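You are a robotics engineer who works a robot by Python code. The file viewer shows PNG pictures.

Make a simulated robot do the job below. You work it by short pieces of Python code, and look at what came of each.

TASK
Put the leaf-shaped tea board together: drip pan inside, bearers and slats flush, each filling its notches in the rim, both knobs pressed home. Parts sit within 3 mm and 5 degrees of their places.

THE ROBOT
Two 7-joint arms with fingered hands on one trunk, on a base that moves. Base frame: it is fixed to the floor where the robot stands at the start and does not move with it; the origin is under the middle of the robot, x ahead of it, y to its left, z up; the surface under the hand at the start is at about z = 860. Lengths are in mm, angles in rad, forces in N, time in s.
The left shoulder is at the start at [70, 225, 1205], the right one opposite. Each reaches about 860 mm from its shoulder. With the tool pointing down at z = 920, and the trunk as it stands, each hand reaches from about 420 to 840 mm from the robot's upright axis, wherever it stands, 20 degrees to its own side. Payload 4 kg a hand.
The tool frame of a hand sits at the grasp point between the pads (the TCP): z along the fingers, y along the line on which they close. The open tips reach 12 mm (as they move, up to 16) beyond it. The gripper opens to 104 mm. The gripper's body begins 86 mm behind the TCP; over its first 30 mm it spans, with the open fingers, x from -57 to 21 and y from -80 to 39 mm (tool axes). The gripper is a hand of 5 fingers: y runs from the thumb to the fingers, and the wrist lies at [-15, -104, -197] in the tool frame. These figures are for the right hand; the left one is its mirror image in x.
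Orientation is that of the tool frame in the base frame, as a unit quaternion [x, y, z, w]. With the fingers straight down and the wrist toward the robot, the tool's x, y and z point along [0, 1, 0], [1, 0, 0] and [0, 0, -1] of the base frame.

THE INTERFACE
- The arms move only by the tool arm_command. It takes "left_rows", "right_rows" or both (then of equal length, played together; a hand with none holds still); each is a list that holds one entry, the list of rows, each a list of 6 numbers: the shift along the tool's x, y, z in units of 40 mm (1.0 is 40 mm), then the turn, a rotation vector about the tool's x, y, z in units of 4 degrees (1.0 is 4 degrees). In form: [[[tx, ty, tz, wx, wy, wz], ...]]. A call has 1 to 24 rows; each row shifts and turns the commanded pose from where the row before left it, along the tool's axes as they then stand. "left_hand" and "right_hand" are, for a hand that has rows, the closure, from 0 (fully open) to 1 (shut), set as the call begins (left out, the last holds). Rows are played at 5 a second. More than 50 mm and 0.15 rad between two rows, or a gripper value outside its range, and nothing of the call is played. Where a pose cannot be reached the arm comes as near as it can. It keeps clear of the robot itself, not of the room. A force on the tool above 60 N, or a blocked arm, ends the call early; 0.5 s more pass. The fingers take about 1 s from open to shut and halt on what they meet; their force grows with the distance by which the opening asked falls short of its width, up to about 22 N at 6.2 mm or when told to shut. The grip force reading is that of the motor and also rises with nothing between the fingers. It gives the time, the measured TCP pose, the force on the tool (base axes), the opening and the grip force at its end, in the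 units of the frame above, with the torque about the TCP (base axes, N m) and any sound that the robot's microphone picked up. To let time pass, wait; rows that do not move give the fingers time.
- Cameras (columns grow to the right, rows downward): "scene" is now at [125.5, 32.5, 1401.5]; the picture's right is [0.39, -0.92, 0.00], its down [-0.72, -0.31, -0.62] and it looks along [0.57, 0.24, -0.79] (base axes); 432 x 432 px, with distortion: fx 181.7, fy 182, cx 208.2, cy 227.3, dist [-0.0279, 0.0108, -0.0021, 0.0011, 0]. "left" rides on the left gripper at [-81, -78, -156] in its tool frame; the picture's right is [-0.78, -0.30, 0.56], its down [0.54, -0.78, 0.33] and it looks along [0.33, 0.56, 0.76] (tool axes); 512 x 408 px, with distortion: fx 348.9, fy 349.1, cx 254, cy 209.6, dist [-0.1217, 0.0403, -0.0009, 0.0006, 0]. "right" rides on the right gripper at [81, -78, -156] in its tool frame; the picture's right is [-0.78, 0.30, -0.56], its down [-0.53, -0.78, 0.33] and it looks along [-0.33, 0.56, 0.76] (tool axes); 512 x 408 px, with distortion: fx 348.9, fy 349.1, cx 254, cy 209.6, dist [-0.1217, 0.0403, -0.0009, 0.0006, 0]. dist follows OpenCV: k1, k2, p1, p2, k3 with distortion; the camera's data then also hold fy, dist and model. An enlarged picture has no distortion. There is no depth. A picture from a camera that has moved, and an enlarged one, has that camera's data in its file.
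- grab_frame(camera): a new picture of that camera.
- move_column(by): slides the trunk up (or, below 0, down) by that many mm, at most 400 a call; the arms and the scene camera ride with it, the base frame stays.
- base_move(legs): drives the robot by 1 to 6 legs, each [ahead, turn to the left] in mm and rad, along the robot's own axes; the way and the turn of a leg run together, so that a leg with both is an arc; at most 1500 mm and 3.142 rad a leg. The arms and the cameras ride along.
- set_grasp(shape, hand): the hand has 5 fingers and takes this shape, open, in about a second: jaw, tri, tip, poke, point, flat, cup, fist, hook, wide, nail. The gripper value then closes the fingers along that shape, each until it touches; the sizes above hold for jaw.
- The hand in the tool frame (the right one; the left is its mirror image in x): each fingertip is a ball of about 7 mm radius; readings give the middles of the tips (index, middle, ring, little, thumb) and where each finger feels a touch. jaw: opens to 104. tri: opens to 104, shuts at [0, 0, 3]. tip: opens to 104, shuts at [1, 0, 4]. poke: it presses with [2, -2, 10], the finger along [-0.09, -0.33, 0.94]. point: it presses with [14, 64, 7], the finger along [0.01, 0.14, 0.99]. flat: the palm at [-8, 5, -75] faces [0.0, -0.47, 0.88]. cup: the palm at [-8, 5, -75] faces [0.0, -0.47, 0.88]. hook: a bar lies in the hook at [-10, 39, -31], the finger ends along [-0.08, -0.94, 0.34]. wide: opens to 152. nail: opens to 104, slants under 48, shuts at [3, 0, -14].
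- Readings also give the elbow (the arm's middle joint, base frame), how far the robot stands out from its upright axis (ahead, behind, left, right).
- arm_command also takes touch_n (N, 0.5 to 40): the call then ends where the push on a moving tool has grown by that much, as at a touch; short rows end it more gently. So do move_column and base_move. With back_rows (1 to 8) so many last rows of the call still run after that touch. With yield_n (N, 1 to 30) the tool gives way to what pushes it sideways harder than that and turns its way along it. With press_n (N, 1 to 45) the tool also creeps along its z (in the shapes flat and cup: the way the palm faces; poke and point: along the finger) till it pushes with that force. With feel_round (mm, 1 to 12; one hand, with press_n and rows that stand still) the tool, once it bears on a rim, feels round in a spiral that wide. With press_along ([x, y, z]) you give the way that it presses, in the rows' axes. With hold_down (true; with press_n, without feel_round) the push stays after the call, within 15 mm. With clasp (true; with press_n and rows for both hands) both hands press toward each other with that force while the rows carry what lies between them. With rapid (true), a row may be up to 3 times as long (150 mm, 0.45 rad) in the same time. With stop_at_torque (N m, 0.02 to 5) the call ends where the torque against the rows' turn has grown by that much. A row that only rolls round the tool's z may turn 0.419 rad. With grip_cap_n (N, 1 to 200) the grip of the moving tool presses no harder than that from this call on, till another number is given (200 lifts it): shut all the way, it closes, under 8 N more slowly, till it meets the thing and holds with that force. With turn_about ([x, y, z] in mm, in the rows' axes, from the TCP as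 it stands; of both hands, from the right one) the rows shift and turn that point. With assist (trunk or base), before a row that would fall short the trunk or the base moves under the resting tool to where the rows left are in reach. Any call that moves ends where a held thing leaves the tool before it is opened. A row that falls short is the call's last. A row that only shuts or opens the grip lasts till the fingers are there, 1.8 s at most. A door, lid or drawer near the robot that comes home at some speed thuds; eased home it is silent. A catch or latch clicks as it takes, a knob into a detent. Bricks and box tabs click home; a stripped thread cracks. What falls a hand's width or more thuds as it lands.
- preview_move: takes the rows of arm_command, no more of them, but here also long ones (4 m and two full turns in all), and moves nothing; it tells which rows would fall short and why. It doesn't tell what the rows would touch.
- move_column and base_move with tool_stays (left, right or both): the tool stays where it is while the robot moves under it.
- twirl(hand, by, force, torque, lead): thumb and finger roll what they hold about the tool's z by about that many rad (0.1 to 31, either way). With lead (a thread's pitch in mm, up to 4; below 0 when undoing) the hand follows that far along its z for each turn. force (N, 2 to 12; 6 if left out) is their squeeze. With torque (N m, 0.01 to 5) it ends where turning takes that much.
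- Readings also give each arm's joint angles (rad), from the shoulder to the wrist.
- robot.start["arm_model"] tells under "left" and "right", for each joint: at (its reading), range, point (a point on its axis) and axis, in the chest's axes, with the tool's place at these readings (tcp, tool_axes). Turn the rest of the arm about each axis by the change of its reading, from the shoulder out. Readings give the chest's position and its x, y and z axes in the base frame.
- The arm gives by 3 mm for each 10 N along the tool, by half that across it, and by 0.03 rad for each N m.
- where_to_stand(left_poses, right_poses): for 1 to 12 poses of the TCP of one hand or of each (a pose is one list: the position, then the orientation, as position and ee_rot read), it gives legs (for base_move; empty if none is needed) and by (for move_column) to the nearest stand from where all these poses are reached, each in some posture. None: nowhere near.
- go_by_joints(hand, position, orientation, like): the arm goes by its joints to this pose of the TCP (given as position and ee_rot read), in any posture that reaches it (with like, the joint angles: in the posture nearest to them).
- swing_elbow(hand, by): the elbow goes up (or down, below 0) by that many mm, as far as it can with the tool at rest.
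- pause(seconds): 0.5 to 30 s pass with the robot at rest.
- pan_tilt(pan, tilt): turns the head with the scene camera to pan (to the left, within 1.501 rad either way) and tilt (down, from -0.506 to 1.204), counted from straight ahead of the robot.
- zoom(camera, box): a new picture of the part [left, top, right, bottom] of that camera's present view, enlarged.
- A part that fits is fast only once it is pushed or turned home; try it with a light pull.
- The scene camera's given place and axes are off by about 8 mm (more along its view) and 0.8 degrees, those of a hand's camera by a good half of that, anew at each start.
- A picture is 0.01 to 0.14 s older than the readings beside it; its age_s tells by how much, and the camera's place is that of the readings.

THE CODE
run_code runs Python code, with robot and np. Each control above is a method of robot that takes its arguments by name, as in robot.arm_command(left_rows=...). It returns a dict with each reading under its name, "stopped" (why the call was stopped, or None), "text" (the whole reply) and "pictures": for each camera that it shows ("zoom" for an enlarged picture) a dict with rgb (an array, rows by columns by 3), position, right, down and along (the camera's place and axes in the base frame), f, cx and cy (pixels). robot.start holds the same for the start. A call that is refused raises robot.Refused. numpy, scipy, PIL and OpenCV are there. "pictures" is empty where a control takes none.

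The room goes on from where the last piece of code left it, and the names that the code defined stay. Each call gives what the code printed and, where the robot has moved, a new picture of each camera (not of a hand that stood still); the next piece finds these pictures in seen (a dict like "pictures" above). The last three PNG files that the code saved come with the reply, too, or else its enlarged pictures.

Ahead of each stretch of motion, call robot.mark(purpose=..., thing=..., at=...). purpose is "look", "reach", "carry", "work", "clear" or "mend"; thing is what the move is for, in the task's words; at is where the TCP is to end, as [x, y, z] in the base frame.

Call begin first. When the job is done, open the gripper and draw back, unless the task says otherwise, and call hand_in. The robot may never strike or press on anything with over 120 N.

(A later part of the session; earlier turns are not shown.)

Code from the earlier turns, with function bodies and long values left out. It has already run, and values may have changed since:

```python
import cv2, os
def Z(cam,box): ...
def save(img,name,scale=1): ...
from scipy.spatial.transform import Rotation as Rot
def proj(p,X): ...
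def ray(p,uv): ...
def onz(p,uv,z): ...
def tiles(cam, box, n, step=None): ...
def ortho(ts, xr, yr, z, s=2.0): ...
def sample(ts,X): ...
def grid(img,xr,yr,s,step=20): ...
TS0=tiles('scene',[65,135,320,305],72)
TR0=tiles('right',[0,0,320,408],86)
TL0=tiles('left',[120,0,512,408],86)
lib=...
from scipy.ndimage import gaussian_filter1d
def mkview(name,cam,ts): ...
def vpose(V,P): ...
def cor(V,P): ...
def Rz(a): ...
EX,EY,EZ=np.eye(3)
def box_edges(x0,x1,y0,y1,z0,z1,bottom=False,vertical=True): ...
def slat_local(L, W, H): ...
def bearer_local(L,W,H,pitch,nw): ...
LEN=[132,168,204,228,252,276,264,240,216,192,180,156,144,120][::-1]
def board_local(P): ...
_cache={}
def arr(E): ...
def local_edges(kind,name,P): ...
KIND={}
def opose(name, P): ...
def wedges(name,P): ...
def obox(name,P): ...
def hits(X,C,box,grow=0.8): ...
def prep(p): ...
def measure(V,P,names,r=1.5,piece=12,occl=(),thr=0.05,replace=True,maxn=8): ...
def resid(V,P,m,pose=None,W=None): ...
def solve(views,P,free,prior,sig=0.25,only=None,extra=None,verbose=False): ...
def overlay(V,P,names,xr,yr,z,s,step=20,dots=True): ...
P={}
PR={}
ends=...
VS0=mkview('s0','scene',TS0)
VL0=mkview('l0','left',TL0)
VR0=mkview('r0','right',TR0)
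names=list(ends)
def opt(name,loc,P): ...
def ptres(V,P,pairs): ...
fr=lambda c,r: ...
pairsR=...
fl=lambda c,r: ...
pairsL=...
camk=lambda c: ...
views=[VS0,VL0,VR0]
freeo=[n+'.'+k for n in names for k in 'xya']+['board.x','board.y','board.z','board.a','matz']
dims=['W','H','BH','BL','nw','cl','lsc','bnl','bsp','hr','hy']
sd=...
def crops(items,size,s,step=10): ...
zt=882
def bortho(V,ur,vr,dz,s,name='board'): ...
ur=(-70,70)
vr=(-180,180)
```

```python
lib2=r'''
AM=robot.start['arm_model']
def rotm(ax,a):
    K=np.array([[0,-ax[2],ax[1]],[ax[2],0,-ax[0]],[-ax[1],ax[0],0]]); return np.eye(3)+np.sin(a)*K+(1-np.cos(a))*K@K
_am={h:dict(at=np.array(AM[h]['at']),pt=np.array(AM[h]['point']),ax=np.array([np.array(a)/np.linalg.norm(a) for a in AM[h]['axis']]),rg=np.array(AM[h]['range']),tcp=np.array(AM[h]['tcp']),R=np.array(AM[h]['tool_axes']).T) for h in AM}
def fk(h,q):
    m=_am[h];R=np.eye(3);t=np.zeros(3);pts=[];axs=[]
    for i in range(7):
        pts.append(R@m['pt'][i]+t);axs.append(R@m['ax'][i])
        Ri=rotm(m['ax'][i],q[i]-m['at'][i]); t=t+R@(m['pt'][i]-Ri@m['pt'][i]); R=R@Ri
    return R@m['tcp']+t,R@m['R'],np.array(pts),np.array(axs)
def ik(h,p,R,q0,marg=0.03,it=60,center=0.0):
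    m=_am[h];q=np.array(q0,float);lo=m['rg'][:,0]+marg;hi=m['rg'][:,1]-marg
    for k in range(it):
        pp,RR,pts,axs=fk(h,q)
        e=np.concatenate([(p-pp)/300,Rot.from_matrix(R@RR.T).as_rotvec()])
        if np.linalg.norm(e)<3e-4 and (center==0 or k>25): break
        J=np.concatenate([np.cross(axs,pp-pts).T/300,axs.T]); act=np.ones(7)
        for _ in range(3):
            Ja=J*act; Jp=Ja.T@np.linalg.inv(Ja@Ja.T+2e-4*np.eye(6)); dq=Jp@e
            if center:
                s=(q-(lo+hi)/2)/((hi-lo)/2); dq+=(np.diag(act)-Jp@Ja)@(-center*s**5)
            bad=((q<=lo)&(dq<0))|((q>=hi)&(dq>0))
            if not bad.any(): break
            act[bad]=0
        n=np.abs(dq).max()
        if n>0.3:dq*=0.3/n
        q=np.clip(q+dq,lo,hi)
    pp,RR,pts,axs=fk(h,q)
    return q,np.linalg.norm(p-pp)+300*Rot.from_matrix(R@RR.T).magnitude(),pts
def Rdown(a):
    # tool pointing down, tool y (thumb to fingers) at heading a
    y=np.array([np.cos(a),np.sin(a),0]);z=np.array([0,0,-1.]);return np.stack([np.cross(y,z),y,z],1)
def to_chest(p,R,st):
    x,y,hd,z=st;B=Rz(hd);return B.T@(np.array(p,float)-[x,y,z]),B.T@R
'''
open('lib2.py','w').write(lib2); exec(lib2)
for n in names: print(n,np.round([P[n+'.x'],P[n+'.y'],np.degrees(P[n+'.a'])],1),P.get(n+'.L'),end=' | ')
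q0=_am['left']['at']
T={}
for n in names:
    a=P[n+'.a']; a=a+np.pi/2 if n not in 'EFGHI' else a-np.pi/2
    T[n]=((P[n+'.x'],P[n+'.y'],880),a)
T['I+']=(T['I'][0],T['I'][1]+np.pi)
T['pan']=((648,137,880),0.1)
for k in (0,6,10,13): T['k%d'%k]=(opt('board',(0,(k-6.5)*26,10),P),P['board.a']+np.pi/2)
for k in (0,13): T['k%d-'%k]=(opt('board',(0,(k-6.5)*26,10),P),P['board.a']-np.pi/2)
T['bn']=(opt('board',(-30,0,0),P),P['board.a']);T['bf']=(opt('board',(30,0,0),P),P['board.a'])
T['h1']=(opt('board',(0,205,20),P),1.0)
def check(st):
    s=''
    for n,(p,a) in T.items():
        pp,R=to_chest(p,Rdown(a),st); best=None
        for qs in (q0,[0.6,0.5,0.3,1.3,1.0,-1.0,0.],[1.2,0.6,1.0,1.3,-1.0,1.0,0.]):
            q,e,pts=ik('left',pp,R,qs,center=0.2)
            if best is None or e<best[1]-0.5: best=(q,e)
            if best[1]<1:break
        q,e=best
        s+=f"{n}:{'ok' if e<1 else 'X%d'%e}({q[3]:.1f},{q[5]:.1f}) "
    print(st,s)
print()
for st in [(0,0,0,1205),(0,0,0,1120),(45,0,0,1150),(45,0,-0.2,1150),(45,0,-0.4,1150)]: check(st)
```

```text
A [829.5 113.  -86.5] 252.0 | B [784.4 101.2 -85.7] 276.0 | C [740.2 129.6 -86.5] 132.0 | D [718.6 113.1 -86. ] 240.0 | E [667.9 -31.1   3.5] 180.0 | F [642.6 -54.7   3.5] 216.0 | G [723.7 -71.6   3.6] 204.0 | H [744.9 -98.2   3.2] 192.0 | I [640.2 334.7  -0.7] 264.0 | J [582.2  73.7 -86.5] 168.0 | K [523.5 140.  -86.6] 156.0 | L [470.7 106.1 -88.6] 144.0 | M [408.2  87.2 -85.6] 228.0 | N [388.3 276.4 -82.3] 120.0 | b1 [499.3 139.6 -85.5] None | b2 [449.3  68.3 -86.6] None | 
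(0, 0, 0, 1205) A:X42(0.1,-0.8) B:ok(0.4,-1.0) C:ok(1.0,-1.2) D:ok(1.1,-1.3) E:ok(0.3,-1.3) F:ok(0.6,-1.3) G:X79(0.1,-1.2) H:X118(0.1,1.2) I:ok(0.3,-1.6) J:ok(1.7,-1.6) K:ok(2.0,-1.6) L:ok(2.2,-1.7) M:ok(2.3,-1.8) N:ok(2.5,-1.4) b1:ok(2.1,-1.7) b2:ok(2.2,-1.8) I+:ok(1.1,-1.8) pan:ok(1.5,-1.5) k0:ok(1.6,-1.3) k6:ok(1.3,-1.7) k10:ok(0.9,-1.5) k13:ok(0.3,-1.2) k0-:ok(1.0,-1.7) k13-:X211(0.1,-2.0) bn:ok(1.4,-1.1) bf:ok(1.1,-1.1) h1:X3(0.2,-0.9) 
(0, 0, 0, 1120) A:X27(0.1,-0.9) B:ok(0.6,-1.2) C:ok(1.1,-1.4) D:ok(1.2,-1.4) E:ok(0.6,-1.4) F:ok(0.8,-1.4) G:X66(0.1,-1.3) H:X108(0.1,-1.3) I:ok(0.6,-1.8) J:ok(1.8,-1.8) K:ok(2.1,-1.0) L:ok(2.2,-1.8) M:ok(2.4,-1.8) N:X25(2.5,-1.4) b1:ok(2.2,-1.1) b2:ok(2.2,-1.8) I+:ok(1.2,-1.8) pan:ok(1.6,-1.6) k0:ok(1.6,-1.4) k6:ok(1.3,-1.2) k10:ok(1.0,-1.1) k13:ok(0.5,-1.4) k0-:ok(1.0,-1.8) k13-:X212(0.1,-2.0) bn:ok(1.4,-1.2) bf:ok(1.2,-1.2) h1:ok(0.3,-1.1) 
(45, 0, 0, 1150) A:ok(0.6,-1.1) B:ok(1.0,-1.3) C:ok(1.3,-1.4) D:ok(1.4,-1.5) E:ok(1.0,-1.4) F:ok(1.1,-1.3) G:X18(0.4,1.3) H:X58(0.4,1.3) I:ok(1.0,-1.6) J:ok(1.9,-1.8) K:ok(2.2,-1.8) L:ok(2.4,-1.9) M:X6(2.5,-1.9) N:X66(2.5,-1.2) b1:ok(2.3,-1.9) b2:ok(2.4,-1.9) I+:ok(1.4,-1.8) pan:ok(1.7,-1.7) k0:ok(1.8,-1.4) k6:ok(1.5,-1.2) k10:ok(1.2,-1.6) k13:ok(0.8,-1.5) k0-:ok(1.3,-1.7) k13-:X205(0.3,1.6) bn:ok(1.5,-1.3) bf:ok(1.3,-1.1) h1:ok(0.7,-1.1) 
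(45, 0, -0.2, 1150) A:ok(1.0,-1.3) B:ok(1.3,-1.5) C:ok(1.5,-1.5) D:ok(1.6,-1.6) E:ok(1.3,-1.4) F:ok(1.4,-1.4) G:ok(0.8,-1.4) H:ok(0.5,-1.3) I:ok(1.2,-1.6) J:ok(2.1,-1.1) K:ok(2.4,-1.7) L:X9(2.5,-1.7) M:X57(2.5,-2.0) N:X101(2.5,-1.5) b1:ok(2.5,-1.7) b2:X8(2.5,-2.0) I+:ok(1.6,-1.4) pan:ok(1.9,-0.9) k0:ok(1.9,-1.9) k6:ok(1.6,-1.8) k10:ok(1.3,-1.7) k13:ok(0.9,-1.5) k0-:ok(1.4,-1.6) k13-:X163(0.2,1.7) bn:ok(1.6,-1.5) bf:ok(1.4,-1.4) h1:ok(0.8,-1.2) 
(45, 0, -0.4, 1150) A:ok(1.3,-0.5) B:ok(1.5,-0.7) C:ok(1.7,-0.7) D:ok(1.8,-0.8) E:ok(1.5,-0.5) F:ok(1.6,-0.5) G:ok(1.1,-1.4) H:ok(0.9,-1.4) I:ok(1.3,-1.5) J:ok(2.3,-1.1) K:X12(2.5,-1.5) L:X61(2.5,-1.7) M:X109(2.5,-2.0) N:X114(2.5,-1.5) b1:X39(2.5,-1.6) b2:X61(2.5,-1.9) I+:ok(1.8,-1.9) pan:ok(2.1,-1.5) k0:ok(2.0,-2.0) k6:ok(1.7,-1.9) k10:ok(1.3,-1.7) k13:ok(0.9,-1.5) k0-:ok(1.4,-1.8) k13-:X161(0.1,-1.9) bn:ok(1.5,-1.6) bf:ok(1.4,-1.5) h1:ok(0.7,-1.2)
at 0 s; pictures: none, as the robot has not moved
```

```python
lib3=r'''
LAST=dict(robot.start)
CMD={}
def meas_pose(h,r=None):
    r=r or LAST
    return np.array(r[h+'_position'],float),Rot.from_quat(r[h+'_ee_rot']).as_matrix()
def upd(r):
    for k,v in r.items():
        if k not in ('pictures',): LAST[k]=v
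    return r
def mkrows(start,poses):
    p,R=start;rows=[]
    for q,S in poses:
        rows.append([float(v) for v in np.concatenate([R.T@(q-p)/40,Rot.from_matrix(R.T@S).as_rotvec()/np.radians(4)])]);p,R=q,S
    return rows
def plan(start,wps,vmax=42.,wmax=0.125,blend=40.,n=None,acc=16.,vend=0.):
    # smooth path through waypoints (p,R); corners rounded; returns poses, one per row
    pts=[start]+[(np.array(p,float),R) for p,R in wps]
    # unwrapped rotation parameter: piecewise slerp
    rv=[Rot.from_matrix(pts[i][1].T@pts[i+1][1]).as_rotvec() for i in range(len(pts)-1)]
    Ls=[max(np.linalg.norm(pts[i+1][0]-pts[i][0]),np.linalg.norm(rv[i])*vmax/wmax,1e-6) for i in range(len(rv))]
    cs=np.concatenate([[0],np.cumsum(Ls)])
    def lin(s):
        i=int(min(len(Ls)-1,max(0,np.searchsorted(cs,s,side='right')-1)));u=(s-cs[i])/Ls[i]
        return pts[i][0]+u*(pts[i+1][0]-pts[i][0]),pts[i][1]@Rot.from_rotvec(rv[i]*u).as_matrix()
    def mix(a,b,u): return a[0]+u*(b[0]-a[0]),a[1]@Rot.from_rotvec(u*Rot.from_matrix(a[1].T@b[1]).as_rotvec()).as_matrix()
    def at(s):
        for i in range(1,len(Ls)):
            b=min(blend,Ls[i-1]*0.5,Ls[i]*0.5)
            if abs(s-cs[i])<b:
                u=(s-cs[i]+b)/(2*b); return mix(mix(lin(cs[i]-b),pts[i],u),mix(pts[i],lin(cs[i]+b),u),u)
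        return lin(s)
    S=cs[-1]
    def prof(N):
        k=np.arange(N); return np.minimum(np.minimum((k+0.6)*acc,(N-k-0.4)*acc+vend),vmax)
    N=1
    while prof(N).sum()<S: N+=1
    if n: N=max(N,n)
    v=prof(N); ss=np.cumsum(v)/v.sum()*S
    return [at(s) for s in ss]
def cmd(h):
    if h not in CMD: CMD[h]=meas_pose(h)
    return CMD[h]
def brief(r,hs=('left',)):
    for h in hs:
        p,R=meas_pose(h); c=cmd(h)
        print(h,'t',LAST['clock'],'pos',p,'err',np.round(p-c[0],1),'rot err',np.round(Rot.from_matrix(R@c[1].T).as_rotvec(),4),'F',LAST[h+'_contact_force'],'T',LAST[h+'_ft_torque'],'w',LAST[h+'_grip_width'],'gf',LAST[h+'_gripper_force'],'stopped',r.get('stopped'))
def play(left=None,right=None,lh=None,rh=None,quiet=False,**kw):
    ps={h:v for h,v in (('left',left),('right',right)) if v is not None}
    N=max(len(v) for v in ps.values())
    for h in ps: ps[h]=list(ps[h])+[ps[h][-1]]*(N-len(ps[h]))
    for i in range(0,N,24):
        a=dict(kw)
        for h in ps: a[h+'_rows']=[mkrows(cmd(h),ps[h][i:i+24])]
        if lh is not None: a['left_hand']=float(lh)
        if rh is not None: a['right_hand']=float(rh)
        r=upd(robot.arm_command(**a))
        for h in ps: CMD[h]=ps[h][i:i+24][-1]
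        if r['stopped']: break
    if not quiet: brief(r,list(ps))
    if r['stopped']:
        for h in ps: CMD[h]=meas_pose(h)
    return r
def prev(left=None,right=None):
    a={}
    for h,v in (('left',left),('right',right)):
        if v is not None:
            if len(v)>24: v=[v[int(round(i))] for i in np.linspace(0,len(v)-1,24)]
            a[h+'_rows']=[mkrows(cmd(h),v)]
    r=robot.preview_move(**a); print(r['text']); return r
def mark(purpose,thing,at): robot.mark(purpose=purpose,thing=thing,at=[round(float(v),1) for v in at])
'''
open('lib3.py','w').write(lib3); exec(lib3)
# shade position/height
ps=cor(VS0,P)[0]; raw=dict(robot.start['pictures']['scene'],position=ps['position'],right=ps['right'],down=ps['down'],along=ps['along'])
print('shade base',onz(raw,np.array([341.,268.]),860))
for z in (980,1010,1040,1070): print(z,onz(raw,np.array([374.,244.5]),z))
mark('reach','drip pan',[648,137,876])
r=upd(robot.set_grasp(shape='tri',hand='left')); print(r['text'])
pl=plan(cmd('left'),[((640,137,965),Rdown(0.106))]); pr_=plan(cmd('right'),[((385,-300,1165),Rdown(0))])
print(len(pl),len(pr_))
pl=plan(cmd('left'),[((640,137,965),Rdown(0.106))],n=14); pr_=plan(cmd('right'),[((385,-300,1165),Rdown(0))],n=14)
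prev(pl,pr_)
```

```text
shade base [ 532.50017284 -253.76442004  860.        ]
980 [ 556.05423145 -275.01360422  980.        ]
1010 [ 525.26556205 -252.79717505 1010.        ]
1040 [ 494.47689264 -230.58074588 1040.        ]
1070 [ 463.68822324 -208.36431671 1070.        ]
clock: 0.9
left_position: [408.4, 454.7, 1152.7]
left_ee_rot: [0.707, 0.707, 0.0, 0.0]
left_contact_force: [0.5, 0.0, 0.3]
left_ft_torque: [0.0, 0.0, -0.01]
left_grip_width: 101.9
left_gripper_force: 0.0
left_shape: tri
left_fingertips: [[-8.7, 58.0, 2.9], [8.5, 58.2, 3.9], [24.9, -8.0, -49.8], [36.1, -9.7, -54.4], [-0.1, -58.8, 2.1]]
left_joint angles: [0.019, 1.337, 0.686, 2.047, 1.424, -1.696, 0.325]
left_elbow: [88.3, 552.2, 1140.7]
right_position: [440.3, 29.7, 1156.3]
right_ee_rot: [0.707, 0.707, -0.001, 0.001]
right_contact_force: [0.3, 0.0, -0.1]
right_ft_torque: [0.01, 0.0, -0.04]
right_grip_width: 103.9
right_gripper_force: 0.0
right_shape: jaw
right_fingertips: [[5.9, 58.3, 3.4], [-11.6, 58.9, 3.5], [-27.8, 59.0, 0.1], [-42.9, 56.9, -18.5], [-0.2, -58.7, 2.6]]
right_joint angles: [1.662, 0.192, -1.166, 1.974, 1.138, -2.011, 1.571]
right_elbow: [393.4, -269.6, 1240.0]
trunk travel left (down, up): [-700.0, 240.0]
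robot x, y, heading: [0.0, -2.0, -0.006]
stands out: [516.0, 270.0, 617.0, 339.0]
chest position: [-0.3, 0.2, 1204.7]
chest axes: [[1.0, 0.0, -0.0001], [0.0, 1.0, -0.0002], [0.0001, 0.0002, 1.0]]
head pan, tilt: [0.405, 0.904]
13 11
every row is in reach
left fingertips at the last pose, as now bent (base frame): [[698.0, 135.0, 962.0], [697.0, 152.0, 961.0], [628.0, 161.0, 1015.0], [625.0, 171.0, 1020.0], [580.0, 130.0, 963.0]]
right fingertips at the last pose, as now bent (base frame): [[443.0, -295.0, 1161.0], [444.0, -312.0, 1160.0], [444.0, -329.0, 1164.0], [442.0, -344.0, 1182.0], [326.0, -301.0, 1162.0]]
at 1 s; pictures: scene
```

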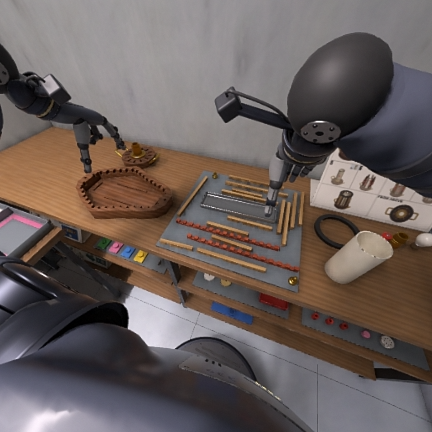

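```python
mark('reach','drip pan',[648,137,925])
pl=plan(cmd('left'),[((648,137,975),Rdown(0.106)),((648,137,925),Rdown(0.106))],blend=60); pr_=plan(cmd('right'),[((385,-300,1165),Rdown(0))])
r=play(pl,pr_,lh=0.11)
print(r['text'])
for c in ('left','right'):
    p,R=meas_pose(c); pc=r['pictures'][c]
    print(c,R.T@(pc['position']-p),np.round(R.T@np.stack([pc['right'],pc['down'],pc['along']],1),4).T)
    pc=robot.start['pictures'][c];p,R=meas_pose(c,robot.start)
    print(c,R.T@(pc['position']-p),np.round(R.T@np.stack([pc['right'],pc['down'],pc['along']],1),4).T)
print(r['pictures']['scene']['position'])
```

```text
left t 4.8 pos [646.5 135.8 923.6] err [-1.5 -1.2 -1.4] rot err [ 0.0028  0.0001 -0.0056] F [-0.2, 0.4, 0.2] T [0.0, 0.0, 0.0] w 92.8 gf 0.0 stopped None
right t 4.8 pos [ 384.  -302.3 1163.1] err [-1.  -2.3 -1.9] rot err [-0.0028  0.      0.    ] F [0.0, -0.1, -0.4] T [-0.02, 0.02, 0.0] w 103.9 gf 0.2 stopped None
clock: 4.8
left_position: [646.5, 135.8, 923.6]
left_ee_rot: [0.671, 0.742, 0.001, -0.001]
left_contact_force: [-0.2, 0.4, 0.2]
left_ft_torque: [0.0, 0.0, 0.0]
left_grip_width: 92.8
left_gripper_force: 0.0
left_shape: tri
left_fingertips: [[-8.2, 53.2, 3.8], [9.5, 53.8, 3.8], [25.2, -6.5, -55.5], [35.9, -8.4, -61.3], [-0.2, -54.3, 3.1]]
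left_joint angles: [0.922, 0.41, -0.85, 1.55, 0.436, -1.487, 0.84]
left_elbow: [324.6, 342.8, 1030.5]
right_position: [384.0, -302.3, 1163.1]
right_ee_rot: [0.707, 0.707, -0.001, 0.001]
right_contact_force: [0.0, -0.1, -0.4]
right_ft_torque: [-0.02, 0.02, 0.0]
right_grip_width: 103.9
right_gripper_force: 0.2
right_shape: jaw
right_fingertips: [[5.9, 58.3, 3.4], [-11.6, 58.9, 3.5], [-27.8, 59.0, 0.1], [-42.9, 56.9, -18.5], [-0.2, -58.7, 2.6]]
right_joint angles: [1.794, 1.447, -1.14, 2.377, 1.545, -1.616, 0.92]
right_elbow: [126.3, -551.8, 1228.4]
left joints allow a turn about the tool's z of: [2.094, -1.745]
right joints allow a turn about the tool's z of: [2.269, -3.665]
trunk travel left (down, up): [-700.0, 240.0]
robot x, y, heading: [0.0, -2.0, -0.006]
stands out: [721.0, 270.0, 422.0, 620.0]
chest position: [1.2, -0.8, 1206.4]
chest axes: [[1.0, 0.0, -0.0002], [0.0, 1.0, 0.0003], [0.0002, -0.0003, 1.0]]
head pan, tilt: [0.405, 0.904]
Traceback (most recent call last):
  File "code12", line 7, in <module>
    p,R=meas_pose(c); pc=r['pictures'][c]
                         ~~~~~~~~~~~~~^^^
KeyError: 'left'
at 5 s; pictures: scene, right, left
```

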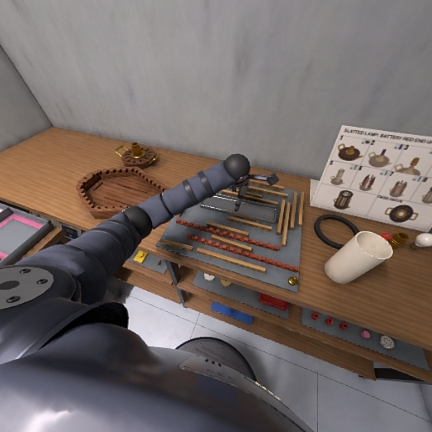

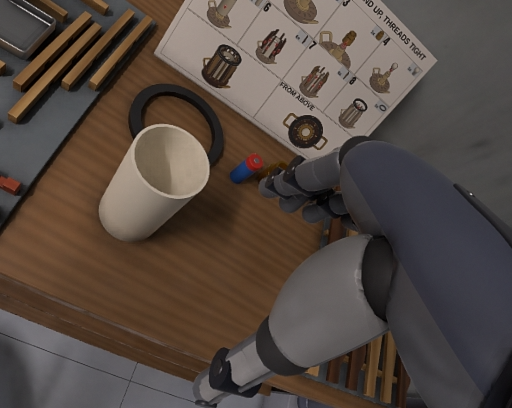

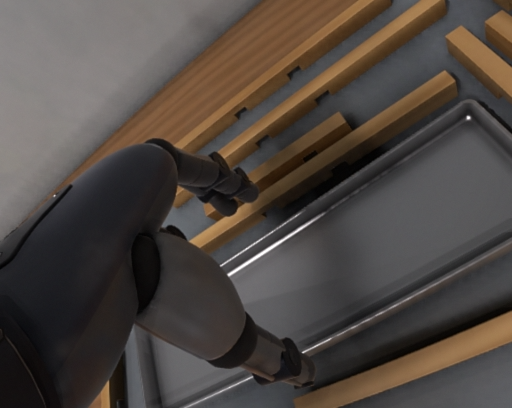

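```python
print(r['pictures'].keys())
for c in ('left','right'):
    p,R=meas_pose(c); pc=seen[c]
    print(c,R.T@(pc['position']-p),np.round(R.T@np.stack([pc['right'],pc['down'],pc['along']],1),4).T)
    pc=robot.start['pictures'][c];p,R=meas_pose(c,robot.start)
    print(c,R.T@(pc['position']-p),np.round(R.T@np.stack([pc['right'],pc['down'],pc['along']],1),4).T)
print({k:v for k,v in seen['scene'].items() if k!='rgb'})
g=robot.grab_frame(camera='left'); print(g['text']); print({k:v for k,v in g['pictures']['left'].items() if k!='rgb'}); print({k:v for k,v in seen['left'].items() if k!='rgb'})
TL1=tiles('left',[0,0,512,408],200); TR1=tiles('right',[0,0,180,200],110); TS1=tiles('scene',[65,135,320,305],72)
print(len(TL1),len(TR1))
VL1=mkview('l1','left',TL1);VR1=mkview('r1','right',TR1);VS1=mkview('s1','scene',TS1)
save(overlay(VL1,P,names,(540,860),(-100,350),882,2.4),'a.png')
save(overlay(VS1,P,names,(360,860),(-140,350),882,2.2),'b.png')
```

```text
dict_keys([])
left [ -81.42359906  -78.27846818 -155.84164699] [[-0.7759 -0.2974  0.5563]
 [ 0.5353 -0.7769  0.3314]
 [ 0.3337  0.555   0.7621]]
left [ -80.6  -76.5 -156.4] [[-0.7757 -0.296   0.5573]
 [ 0.5356 -0.7759  0.3334]
 [ 0.3337  0.5571  0.7605]]
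right [  81.25837271  -75.8        -156.23049275] [[-0.7772  0.297  -0.5549]
 [-0.535  -0.7761  0.3338]
 [-0.3315  0.5563  0.762 ]]
right [  80.26544883  -78.         -153.7276739 ] [[-0.7778  0.2969 -0.5541]
 [-0.5347 -0.776   0.3347]
 [-0.3305  0.5566  0.7622]]
{'position': array([ 125.5,   31.7, 1402.4]), 'right': array([ 3.940e-01, -9.191e-01, -4.000e-04]), 'down': array([-0.722 , -0.3092, -0.6189]), 'along': array([ 0.5687,  0.2441, -0.7855]), 'f': 181.7, 'cx': 208.2, 'cy': 227.3, 'fy': 182.0, 'dist': array([-0.0279,  0.0108, -0.0021,  0.0011,  0.    ]), 'model': 'radial', 'age_s': 0.037}
taken
{'position': array([ 576.8,   46.5, 1079.2]), 'right': array([-0.2182, -0.8002, -0.5585]), 'down': array([-0.8267,  0.4557, -0.33  ]), 'along': array([ 0.5186,  0.3898, -0.7611]), 'f': 348.9, 'cx': 254.0, 'cy': 209.6, 'fy': 349.1, 'dist': array([-0.1217,  0.0403, -0.0009,  0.0006,  0.    ]), 'model': 'radial', 'age_s': 0.019}
{'position': array([ 576.8,   46.5, 1079.2]), 'right': array([-0.2182, -0.8002, -0.5585]), 'down': array([-0.8267,  0.4557, -0.33  ]), 'along': array([ 0.5186,  0.3898, -0.7611]), 'f': 348.9, 'cx': 254.0, 'cy': 209.6, 'fy': 349.1, 'dist': array([-0.1217,  0.0403, -0.0009,  0.0006,  0.    ]), 'model': 'radial', 'age_s': 0.019}
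9 6
at 5 s; pictures: a.png, b.png
```

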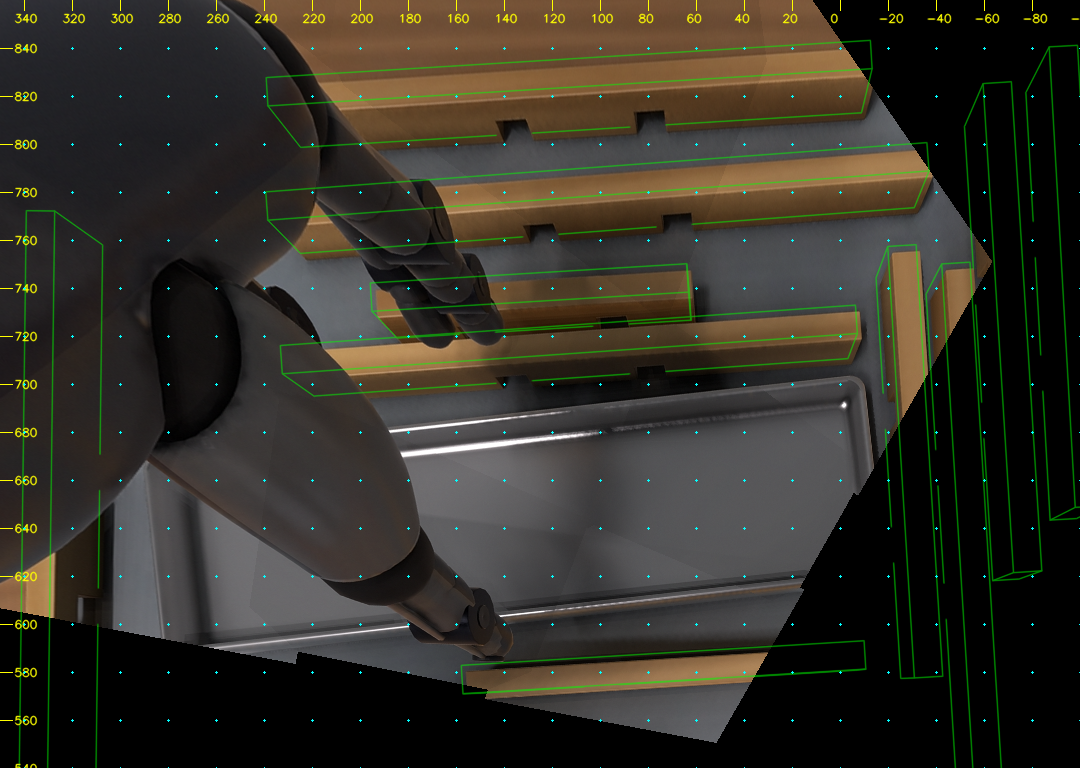

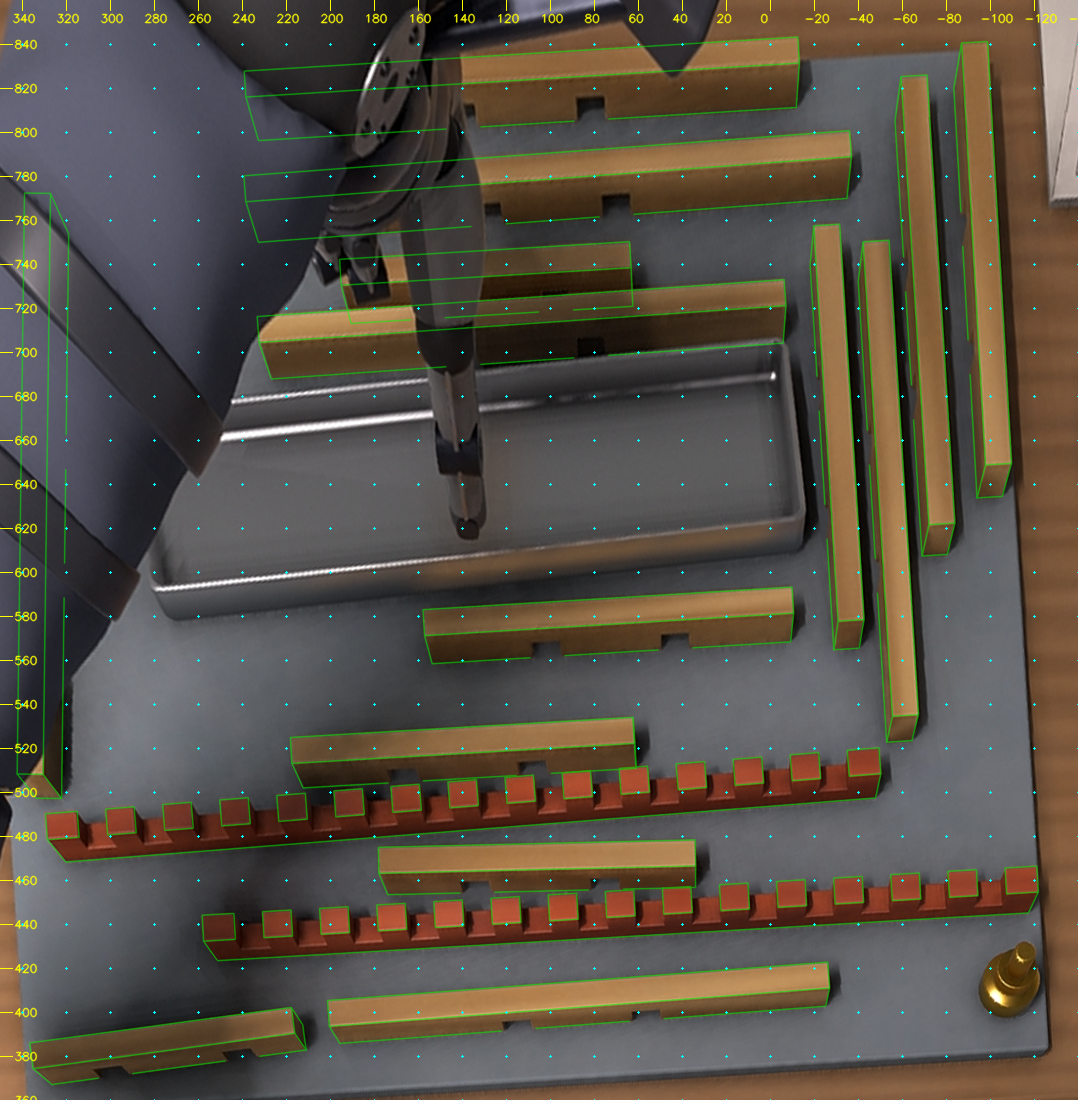

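```python
def addview(V,st=0.3,sw=0.001):
    for i in range(3):
        P[V['name']+'.w%d'%i]=0.;P[V['name']+'.t%d'%i]=0.;PR[V['name']+'.w%d'%i]=(0,sw);PR[V['name']+'.t%d'%i]=(0,st)
vk=lambda V:camk(V['name'])
def lock(V,nm,occl=(),rs=(4,2.5,1.5,0.8),st=4,sw=0.006):
    addview(V); pr={k:(0,st if '.t' in k else sw) for k in vk(V)}
    for r in rs:
        measure(V,P,nm,r=r,occl=occl); solve([V],P,vk(V),pr,sig=max(0.2,r*0.15),verbose=(r==rs[-1]))
    print(V['name'],np.round([P[k] for k in vk(V)],4))
lock(VL1,list('ABCDEFJI'),names)
lock(VS1,names+['board'],rs=(1.5,0.8))
lock(VR1,list('EFGHDJ')+['b1'],names)
for V in (VS0,VL0,VR0): addview(V)
views=[VS0,VL0,VR0,VS1,VL1,VR1]
allk=lambda vs:[k for V in vs for k in vk(V)]
sd=solve(views,P,freeo+dims+camk('scene')+camk('left')+camk('right')+allk(views),PR,verbose=True)
print({k:(round(P[k],3),round(float(sd[k]),3)) for k in dims+['matz','board.x','board.y','board.z','board.a']})
for c in ('scene','left','right'): print(c,[round(P[k],4) for k in camk(c)],[round(float(sd[k]),4) for k in camk(c)])
for V in views: print(V['name'],np.round([P[k] for k in vk(V)],4),[(m['name'],len(m['I']),round(float(np.median(np.abs(resid(V,P,m)))),2)) for m in V['meas']])
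```

```text
n 155 med|e| 0.059 inl 0.97
l1 [ 4.2000e-03 -3.2000e-03 -1.0000e-03 -1.3506e+00 -1.2140e-01  1.7307e+00]
n 652 med|e| 0.093 inl 0.94
s1 [ 0.      0.      0.     -0.0466 -0.1102 -0.0021]
n 159 med|e| 0.072 inl 0.99
r1 [ 1.2000e-03 -2.8000e-03  2.4000e-03 -9.3790e-01  2.1012e+00  1.6854e+00]
n 2365 med|e| 0.074 inl 0.96
{'W': (11.834, 0.038), 'H': (15.312, 0.061), 'BH': (15.294, 0.16), 'BL': (379.876, 0.338), 'nw': (12.974, 0.072), 'cl': (1.482, 0.667), 'lsc': (0.999, 0.003), 'bnl': (380.662, 0.557), 'bsp': (59.933, 0.343), 'hr': (5.096, 0.092), 'hy': (204.859, 0.177), 'matz': (866.963, 2.365), 'board.x': (529.953, 2.499), 'board.y': (611.842, 2.504), 'board.z': (904.41, 2.391), 'board.a': (0.051, 0.001)}
scene [-0.0007, -0.0053, -0.0058, -4.5764, 0.103, -1.6934] [0.0009, 0.0011, 0.0013, 2.7334, 2.472, 2.4331]
left [0.0039, 0.0059, 0.0015, -1.1513, 0.4161, -0.7576] [0.0014, 0.0014, 0.0013, 2.4913, 2.5456, 2.4098]
right [-0.0005, -0.007, 0.0069, 3.236, 2.217, 5.6324] [0.0012, 0.0011, 0.0013, 2.5417, 2.5004, 2.477]
s0 [-0.0001 -0.     -0.      0.0056  0.0297 -0.0102] [('A', 34, 0.08), ('B', 35, 0.07), ('C', 18, 0.1), ('D', 36, 0.16), ('E', 34, 0.08), ('F', 38, 0.06), ('G', 36, 0.05), ('H', 36, 0.04), ('I', 42, 0.08), ('J', 32, 0.05), ('K', 22, 0.04), ('L', 25, 0.06), ('M', 36, 0.07), ('N', 30, 0.04), ('b1', 70, 0.1), ('b2', 70, 0.11), ('board', 118, 0.1)]
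l0 [-0.001   0.0011  0.0003  0.2139  0.2012 -0.0048] [('board', 104, 0.1), ('I', 7, 0.74), ('A', 13, 0.05), ('B', 15, 0.07), ('C', 9, 0.05), ('D', 22, 0.08), ('b1', 14, 0.17), ('N', 4, 0.91)]
r0 [ 0.0007  0.0009  0.0008  0.1803 -0.1843  0.0913] [('A', 38, 0.07), ('B', 40, 0.04), ('C', 18, 0.05), ('D', 38, 0.05), ('E', 34, 0.05), ('F', 38, 0.05), ('G', 35, 0.05), ('H', 33, 0.1), ('I', 19, 0.04), ('J', 32, 0.06), ('K', 30, 0.06), ('L', 28, 0.07), ('M', 13, 0.03), ('b1', 48, 0.07), ('b2', 55, 0.07)]
s1 [ 0.     -0.      0.     -0.012  -0.0295  0.0078] [('A', 29, 0.09), ('B', 32, 0.11), ('C', 14, 0.11), ('D', 35, 0.15), ('E', 34, 0.1), ('F', 38, 0.05), ('G', 36, 0.05), ('H', 36, 0.06), ('I', 18, 0.39), ('J', 32, 0.05), ('K', 22, 0.06), ('L', 25, 0.06), ('M', 36, 0.08), ('N', 30, 0.11), ('b1', 70, 0.1), ('b2', 70, 0.09), ('board', 95, 0.11)]
l1 [ 0.0011 -0.001  -0.0003 -0.2203 -0.1989  0.0005] [('A', 33, 0.09), ('B', 37, 0.05), ('C', 18, 0.08), ('D', 34, 0.04), ('E', 11, 0.04), ('F', 5, 0.08), ('J', 11, 0.1), ('I', 6, 0.13)]
r1 [-0.0007 -0.0011 -0.0006 -0.1621  0.1967 -0.0596] [('E', 34, 0.08), ('F', 38, 0.04), ('G', 36, 0.07), ('H', 36, 0.1), ('D', 11, 0.12), ('J', 4, 0.05)]
at 5 s; pictures: none, as the robot has not moved
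```

```python
lib4=r'''
def cor(V,P):
    pos,R=vpose(V,P); s=1+P.get(V['cam']+'.ps',0)
    return [dict(p,position=pos,right=R[:,0],down=R[:,1],along=R[:,2],f=p['f']*s,f0=p['f']) for p in V['ts']]
def resid(V,P,m,pose=None,W=None):
    pos,R=pose or vpose(V,P)
    if W is None: W=wedges(m['name'],P)
    s=(1+m.get('ps',0))/(1+P.get(V['cam']+'.ps',0))
    A=W[m['I'],0];B=W[m['I'],1]; d=(m['D']*[s,s,1])@R.T
    n=np.cross(B-A,d); n/=np.linalg.norm(n,axis=1,keepdims=True)
    return ((A-pos)*n).sum(1)
'''
exec(lib4); open('lib4.py','w').write(lib4)
P2=dict(P)
for c in ('scene','left','right'): P2[c+'.ps']=0.;PR[c+'.ps']=(0,0.01)
sd=solve(views,P2,freeo+dims+camk('scene')+camk('left')+camk('right')+allk(views)+['scene.ps','left.ps','right.ps'],PR,verbose=True)
print({k:(round(P2[k],4),round(float(sd[k]),4)) for k in dims+['matz','board.x','board.y','board.z','board.a','scene.ps','left.ps','right.ps']})
for V in views: print(V['name'],np.round([P2[k] for k in vk(V)],4))
# fingertips drawn in the left and scene views
def drawtips(V,P,h,tips=None,box=None,pose=None,rad=7):
    p,R=pose or meas_pose(h); tips=np.array(LAST[h+'_fingertips'] if tips is None else tips); X=p+tips@R.T
    pos,Rc=vpose(V,P); out=[]
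    for i in (0,4):
        v=X[i]-pos;d=np.linalg.norm(v);v/=d; e1=np.cross(Rc[:,1],v);e1/=np.linalg.norm(e1);e2=np.cross(v,e1)
        g=np.arange(-25,25,0.1); G=X[i]+g[None,:,None]*e1+g[:,None,None]*e2
        im=sample(cor(V,P),G); im=np.clip((im/255.)**0.6*300,0,255).astype(np.uint8)
        for j in (0,1,4):
            w=X[j]-pos; w=w/(w@v)*d; cv2.circle(im,(int(250+10*w@e1),int(250+10*w@e2)),int(rad*10*d/((X[j]-pos)@v)),(0,255,0),1,cv2.LINE_AA)
        out.append(im)
    return np.concatenate(out,1)
save(np.concatenate([drawtips(VL1,P,'left'),drawtips(VS1,P,'left')],0),'a.png')
```

```text
n 2365 med|e| 0.073 inl 0.96
{'W': (11.8309, 0.0381), 'H': (15.3223, 0.0613), 'BH': (15.3479, 0.1641), 'BL': (379.8869, 0.3375), 'nw': (12.9787, 0.0729), 'cl': (1.4291, 0.6775), 'lsc': (0.9979, 0.0032), 'bnl': (380.5504, 0.5664), 'bsp': (59.8784, 0.3477), 'hr': (5.0867, 0.093), 'hy': (204.8099, 0.1789), 'matz': (867.2364, 2.3781), 'board.x': (528.6817, 2.6267), 'board.y': (611.5762, 2.5264), 'board.z': (905.404, 2.4163), 'board.a': (0.0518, 0.0015), 'scene.ps': (-0.0033, 0.0023), 'left.ps': (-0.0047, 0.0022), 'right.ps': (0.0001, 0.0024)}
s0 [-0.0001 -0.     -0.      0.0097  0.0312 -0.0017]
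l0 [-1.000e-03  1.200e-03  2.000e-04  2.504e-01  1.503e-01  4.060e-02]
r0 [ 0.0007  0.0008  0.0007  0.165  -0.175   0.0829]
s1 [ 0.     -0.     -0.     -0.0159 -0.0317  0.0017]
l1 [ 1.100e-03 -1.100e-03 -2.000e-04 -2.596e-01 -1.483e-01 -4.040e-02]
r1 [-0.0007 -0.001  -0.0005 -0.1471  0.1872 -0.054 ]
at 5 s; pictures: a.png
```

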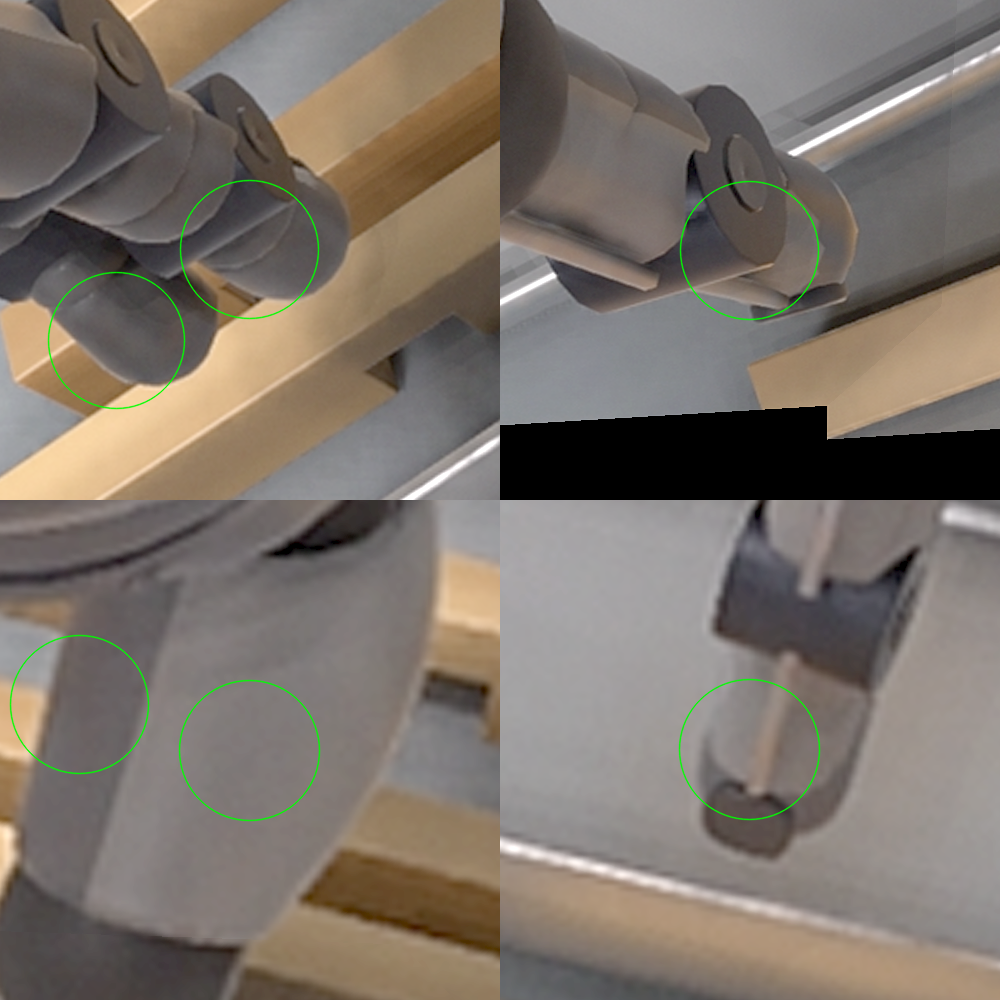

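```python
def orth(M):
    U,_,Vt=np.linalg.svd(M); return U@Vt
CAMR={'left':orth(np.array([[-0.7765,-0.2968,0.5556],[0.5351,-0.7762,0.3334],[0.3324,0.5562,0.7617]]).T)}
CAMR['right']=np.diag([-1,1,1.])@CAMR['left']@np.diag([-1,1,1.])
CAMT={'left':np.array([-81,-77.6,-156.]),'right':np.array([81,-77.6,-156.])}
def toolpose(V):
    h=V['cam']; R=V['R']@CAMR[h].T; return V['pos']-R@CAMT[h],R
for V in (VL0,VL1,VR0,VR1):
    p,R=toolpose(V); print(V['name'],np.round(p,2),np.round(Rot.from_matrix(R).as_quat(),4))
S=robot.start
save(np.concatenate([drawtips(VR0,P,'right',S['right_fingertips'],pose=toolpose(VR0)),drawtips(VS0,P,'right',S['right_fingertips'],pose=toolpose(VR0))],0),'a.png')
save(np.concatenate([drawtips(VL0,P,'left',S['left_fingertips'],pose=toolpose(VL0)),drawtips(VS0,P,'left',S['left_fingertips'],pose=toolpose(VL0))],0),'b.png')
```

```text
l0 [ 409.68  455.37 1153.23] [ 7.071e-01  7.072e-01  1.000e-03 -2.000e-04]
l1 [645.57 135.53 923.44] [ 0.6706  0.7418  0.0009 -0.0021]
r0 [ 440.07   29.32 1153.88] [ 7.070e-01  7.072e-01 -1.000e-04  3.000e-04]
r1 [ 385.81 -301.87 1163.25] [ 7.070e-01  7.072e-01 -7.000e-04  6.000e-04]
at 5 s; pictures: a.png, b.png
```

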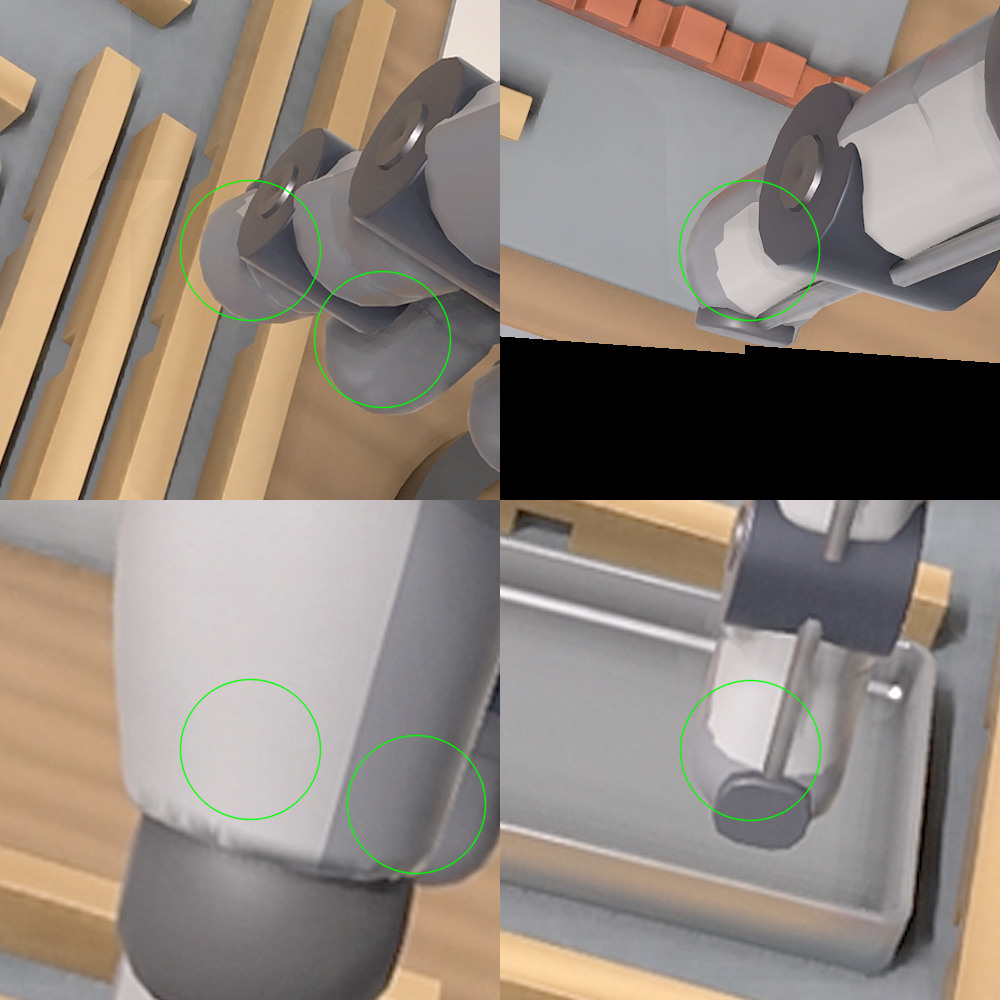

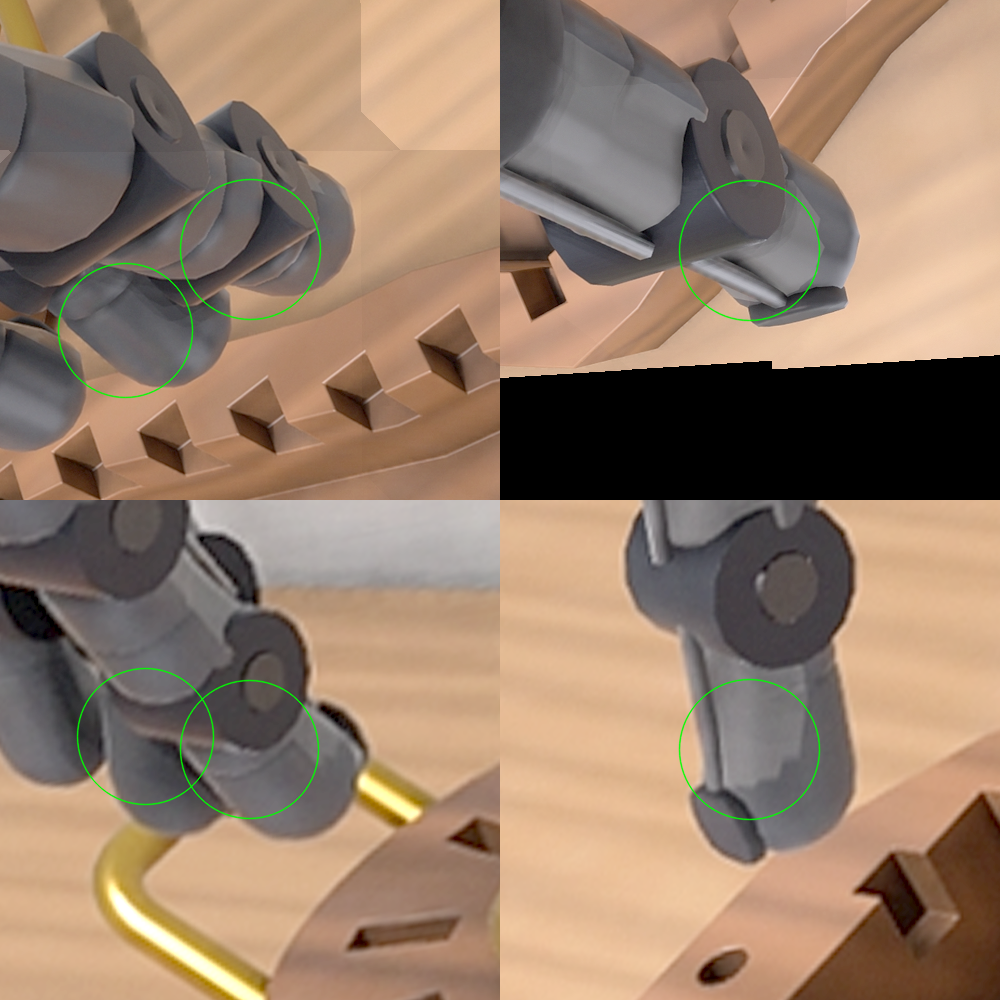

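```python
TIPS=[]
def tipobs(V,Vh,h,tips,obs,pose=None):
    p,R=pose or toolpose(Vh); tips=np.array(tips); X=p+tips@R.T; pos,Rc=vpose(V,P)
    for j,(a,b) in obs.items():
        i=4 if j==4 else 0
        v=X[i]-pos;d=np.linalg.norm(v);v/=d; e1=np.cross(Rc[:,1],v);e1/=np.linalg.norm(e1);e2=np.cross(v,e1)
        w=X[j]-pos; w=w/(w@v)*d+a*e1+b*e2
        TIPS.append((V,Vh,h,tips[j],Rc.T@w/np.linalg.norm(w)))
tipobs(VR0,VR0,'right',S['right_fingertips'],{0:(1.8,.5),1:(1.,.7),4:(.7,.3)})
tipobs(VS0,VR0,'right',S['right_fingertips'],{4:(2.1,.5)})
tipobs(VL0,VL0,'left',S['left_fingertips'],{0:(3.6,-2.2),1:(3.9,-1.1),4:(3.9,-1.2)})
tipobs(VS0,VL0,'left',S['left_fingertips'],{0:(4.2,2.2),4:(3.6,3.3)})
tipobs(VL1,VL1,'left',LAST['left_fingertips'],{0:(3.,-2.),1:(3.4,-2.3),4:(3.8,-1.5)},pose=meas_pose('left'))
tipobs(VS1,VL1,'left',LAST['left_fingertips'],{4:(2.5,1.5)},pose=meas_pose('left'))
def toolfit(V,Q):
    # tool pose implied by the fitted view
    h=V['cam']; n=V['name']
    w=np.array([Q[n+'.w%d'%i] for i in range(3)]); t=np.array([Q[n+'.t%d'%i] for i in range(3)])
    R=V['R']@Rot.from_rotvec(w).as_matrix()@CAMR[h].T
    return V['pos']+V['R']@t-R@CAMT[h],R
P['tipz']=0.;PR['tipz']=(0,1.5)
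READ={'l0':meas_pose('left',S),'r0':meas_pose('right',S),'l1':meas_pose('left'),'r1':meas_pose('right')}
def tipres(Q):
    out=[]
    for V,Vh,h,t,d in TIPS:
        p,R=toolfit(Vh,Q); X=p+R@(t+[0,0,Q['tipz']]); pos,Rc=vpose(V,Q); dd=Rc@d; v=X-pos; out.append((v-dd*(v@dd))/0.7)
    return np.concatenate(out)
def readres(Q,vs):
    out=[np.zeros(0)]
    for V in vs:
        if V['name'] in READ:
            p,R=toolfit(V,Q); q,Rr=READ[V['name']]; out+=[(p-q)/0.8,Rot.from_matrix(R@Rr.T).as_rotvec()/0.002]
    return np.concatenate(out)
for V in (VL0,VL1,VR0,VR1):
    for k in vk(V): PR[k]=(0,0.8 if '.t' in k else 0.002)
sd=solve(views,P,freeo+dims+camk('scene')+camk('left')+camk('right')+allk(views)+['tipz'],PR,verbose=True,extra=lambda Q:np.concatenate([tipres(Q),readres(Q,views)]))
print({k:(round(P[k],3),round(float(sd[k]),3)) for k in dims+['tipz','matz','board.x','board.y','board.z','board.a']})
for c in ('scene','left','right'): print(c,[round(P[k],4) for k in camk(c)],[round(float(sd[k]),4) for k in camk(c)])
for V in views: print(V['name'],np.round([P[k] for k in vk(V)],4))
print(np.round(tipres(P)*0.7,1).reshape(-1,3).tolist()); print(np.round(readres(P,views),1).reshape(-1,6))
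for V in (VL0,VL1,VR0,VR1):
    p,R=toolfit(V,P); print(V['name'],np.round(p,2),np.round(Rot.from_matrix(R).as_quat(),4))
# pan
def pan_local(L,W,H):
    E=[]
    for y,n in ((-W/2,-EY),(W/2,EY)): E+=[([-L/2+8,y,0],[L/2-8,y,0],EZ,EZ)]
    for x,n in ((-L/2,-EX),(L/2,EX)): E+=[([x,-W/2+8,0],[x,W/2-8,0],EZ,EZ)]
    return E
zt=P['matz']+15.5
save(np.concatenate([crops([(VR0,(670,275,zt)),(VL0,(670,275,zt)),(VR1,(700,0,zt))],40,10),crops([(VR0,(592,272,zt)),(VL0,(592,272,zt)),(VL1,(592,272,zt))],40,10),crops([(VR0,(697,2,zt)),(VR0,(622,-5,zt)),(VL1,(697,2,zt))],40,10)],0),'a.png')
```

```text
n 2365 med|e| 0.073 inl 0.96
{'W': (11.833, 0.038), 'H': (15.314, 0.061), 'BH': (15.297, 0.161), 'BL': (379.875, 0.338), 'nw': (12.969, 0.072), 'cl': (1.526, 0.663), 'lsc': (0.999, 0.003), 'bnl': (380.753, 0.53), 'bsp': (59.939, 0.338), 'hr': (5.105, 0.092), 'hy': (204.902, 0.178), 'tipz': (0.466, 1.273), 'matz': (868.596, 1.343), 'board.x': (528.439, 0.76), 'board.y': (614.776, 0.485), 'board.z': (905.785, 1.391), 'board.a': (0.053, 0.001)}
scene [-0.0008, -0.0064, -0.0073, -6.6353, -1.0717, -2.8925] [0.0009, 0.0011, 0.0013, 0.7334, 0.929, 1.1472]
left [0.0033, 0.0036, 0.0005, -3.7978, 2.3411, -1.281] [0.0015, 0.0015, 0.0014, 0.8137, 0.5812, 1.0954]
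right [0.0018, -0.0085, 0.0069, 2.1931, 1.7136, 4.2618] [0.0014, 0.0014, 0.0014, 0.8252, 0.6132, 1.1525]
s0 [-0.0001 -0.     -0.     -0.0087  0.0208 -0.025 ]
l0 [-6.0000e-04  1.5000e-03 -3.0000e-04  1.0046e+00  5.0110e-01 -2.1750e-01]
r0 [-5.000e-04  1.400e-03 -4.000e-04  3.069e-01 -8.109e-01 -9.273e-01]
s1 [ 0.0001 -0.     -0.     -0.0006 -0.0223  0.0209]
l1 [ 0.0019  0.     -0.0007 -0.3822 -0.5432  0.0766]
r1 [-2.000e-04 -5.000e-04  0.000e+00 -3.112e-01  7.230e-01 -4.660e-01]
[[-0.4, 0.0, -0.4], [-0.0, -0.3, 0.1], [0.7, -0.5, 0.3], [-0.2, 0.0, -0.2], [-0.6, 0.2, -0.5], [0.3, -0.1, 0.2], [0.8, 0.2, 0.2], [-0.5, 0.4, -0.0], [0.6, 0.2, 0.9], [-0.4, -0.2, -0.4], [-0.6, 0.3, -0.3], [0.4, 0.4, 0.2], [-0.0, -0.5, -0.1]]
[[ 0.4 -0.1 -0.1  0.2 -0.   0.1]
 [-0.2 -0.2 -1.4  0.4 -0.3 -0.1]
 [-0.  -0.4  0.3  0.2 -0.1 -0.1]
 [ 1.   0.6  0.   0.7  0.2  0.1]]
l0 [ 408.69  454.6  1152.48] [ 7.071e-01  7.071e-01  2.000e-04 -2.000e-04]
l1 [646.48 135.46 923.82] [ 0.6708  0.7416  0.0012 -0.0011]
r0 [ 440.28   29.57 1155.16] [ 7.072e-01  7.071e-01 -6.000e-04  9.000e-04]
r1 [ 384.84 -301.8  1163.13] [ 7.070e-01  7.072e-01 -7.000e-04  4.000e-04]
at 5 s; pictures: a.png
```

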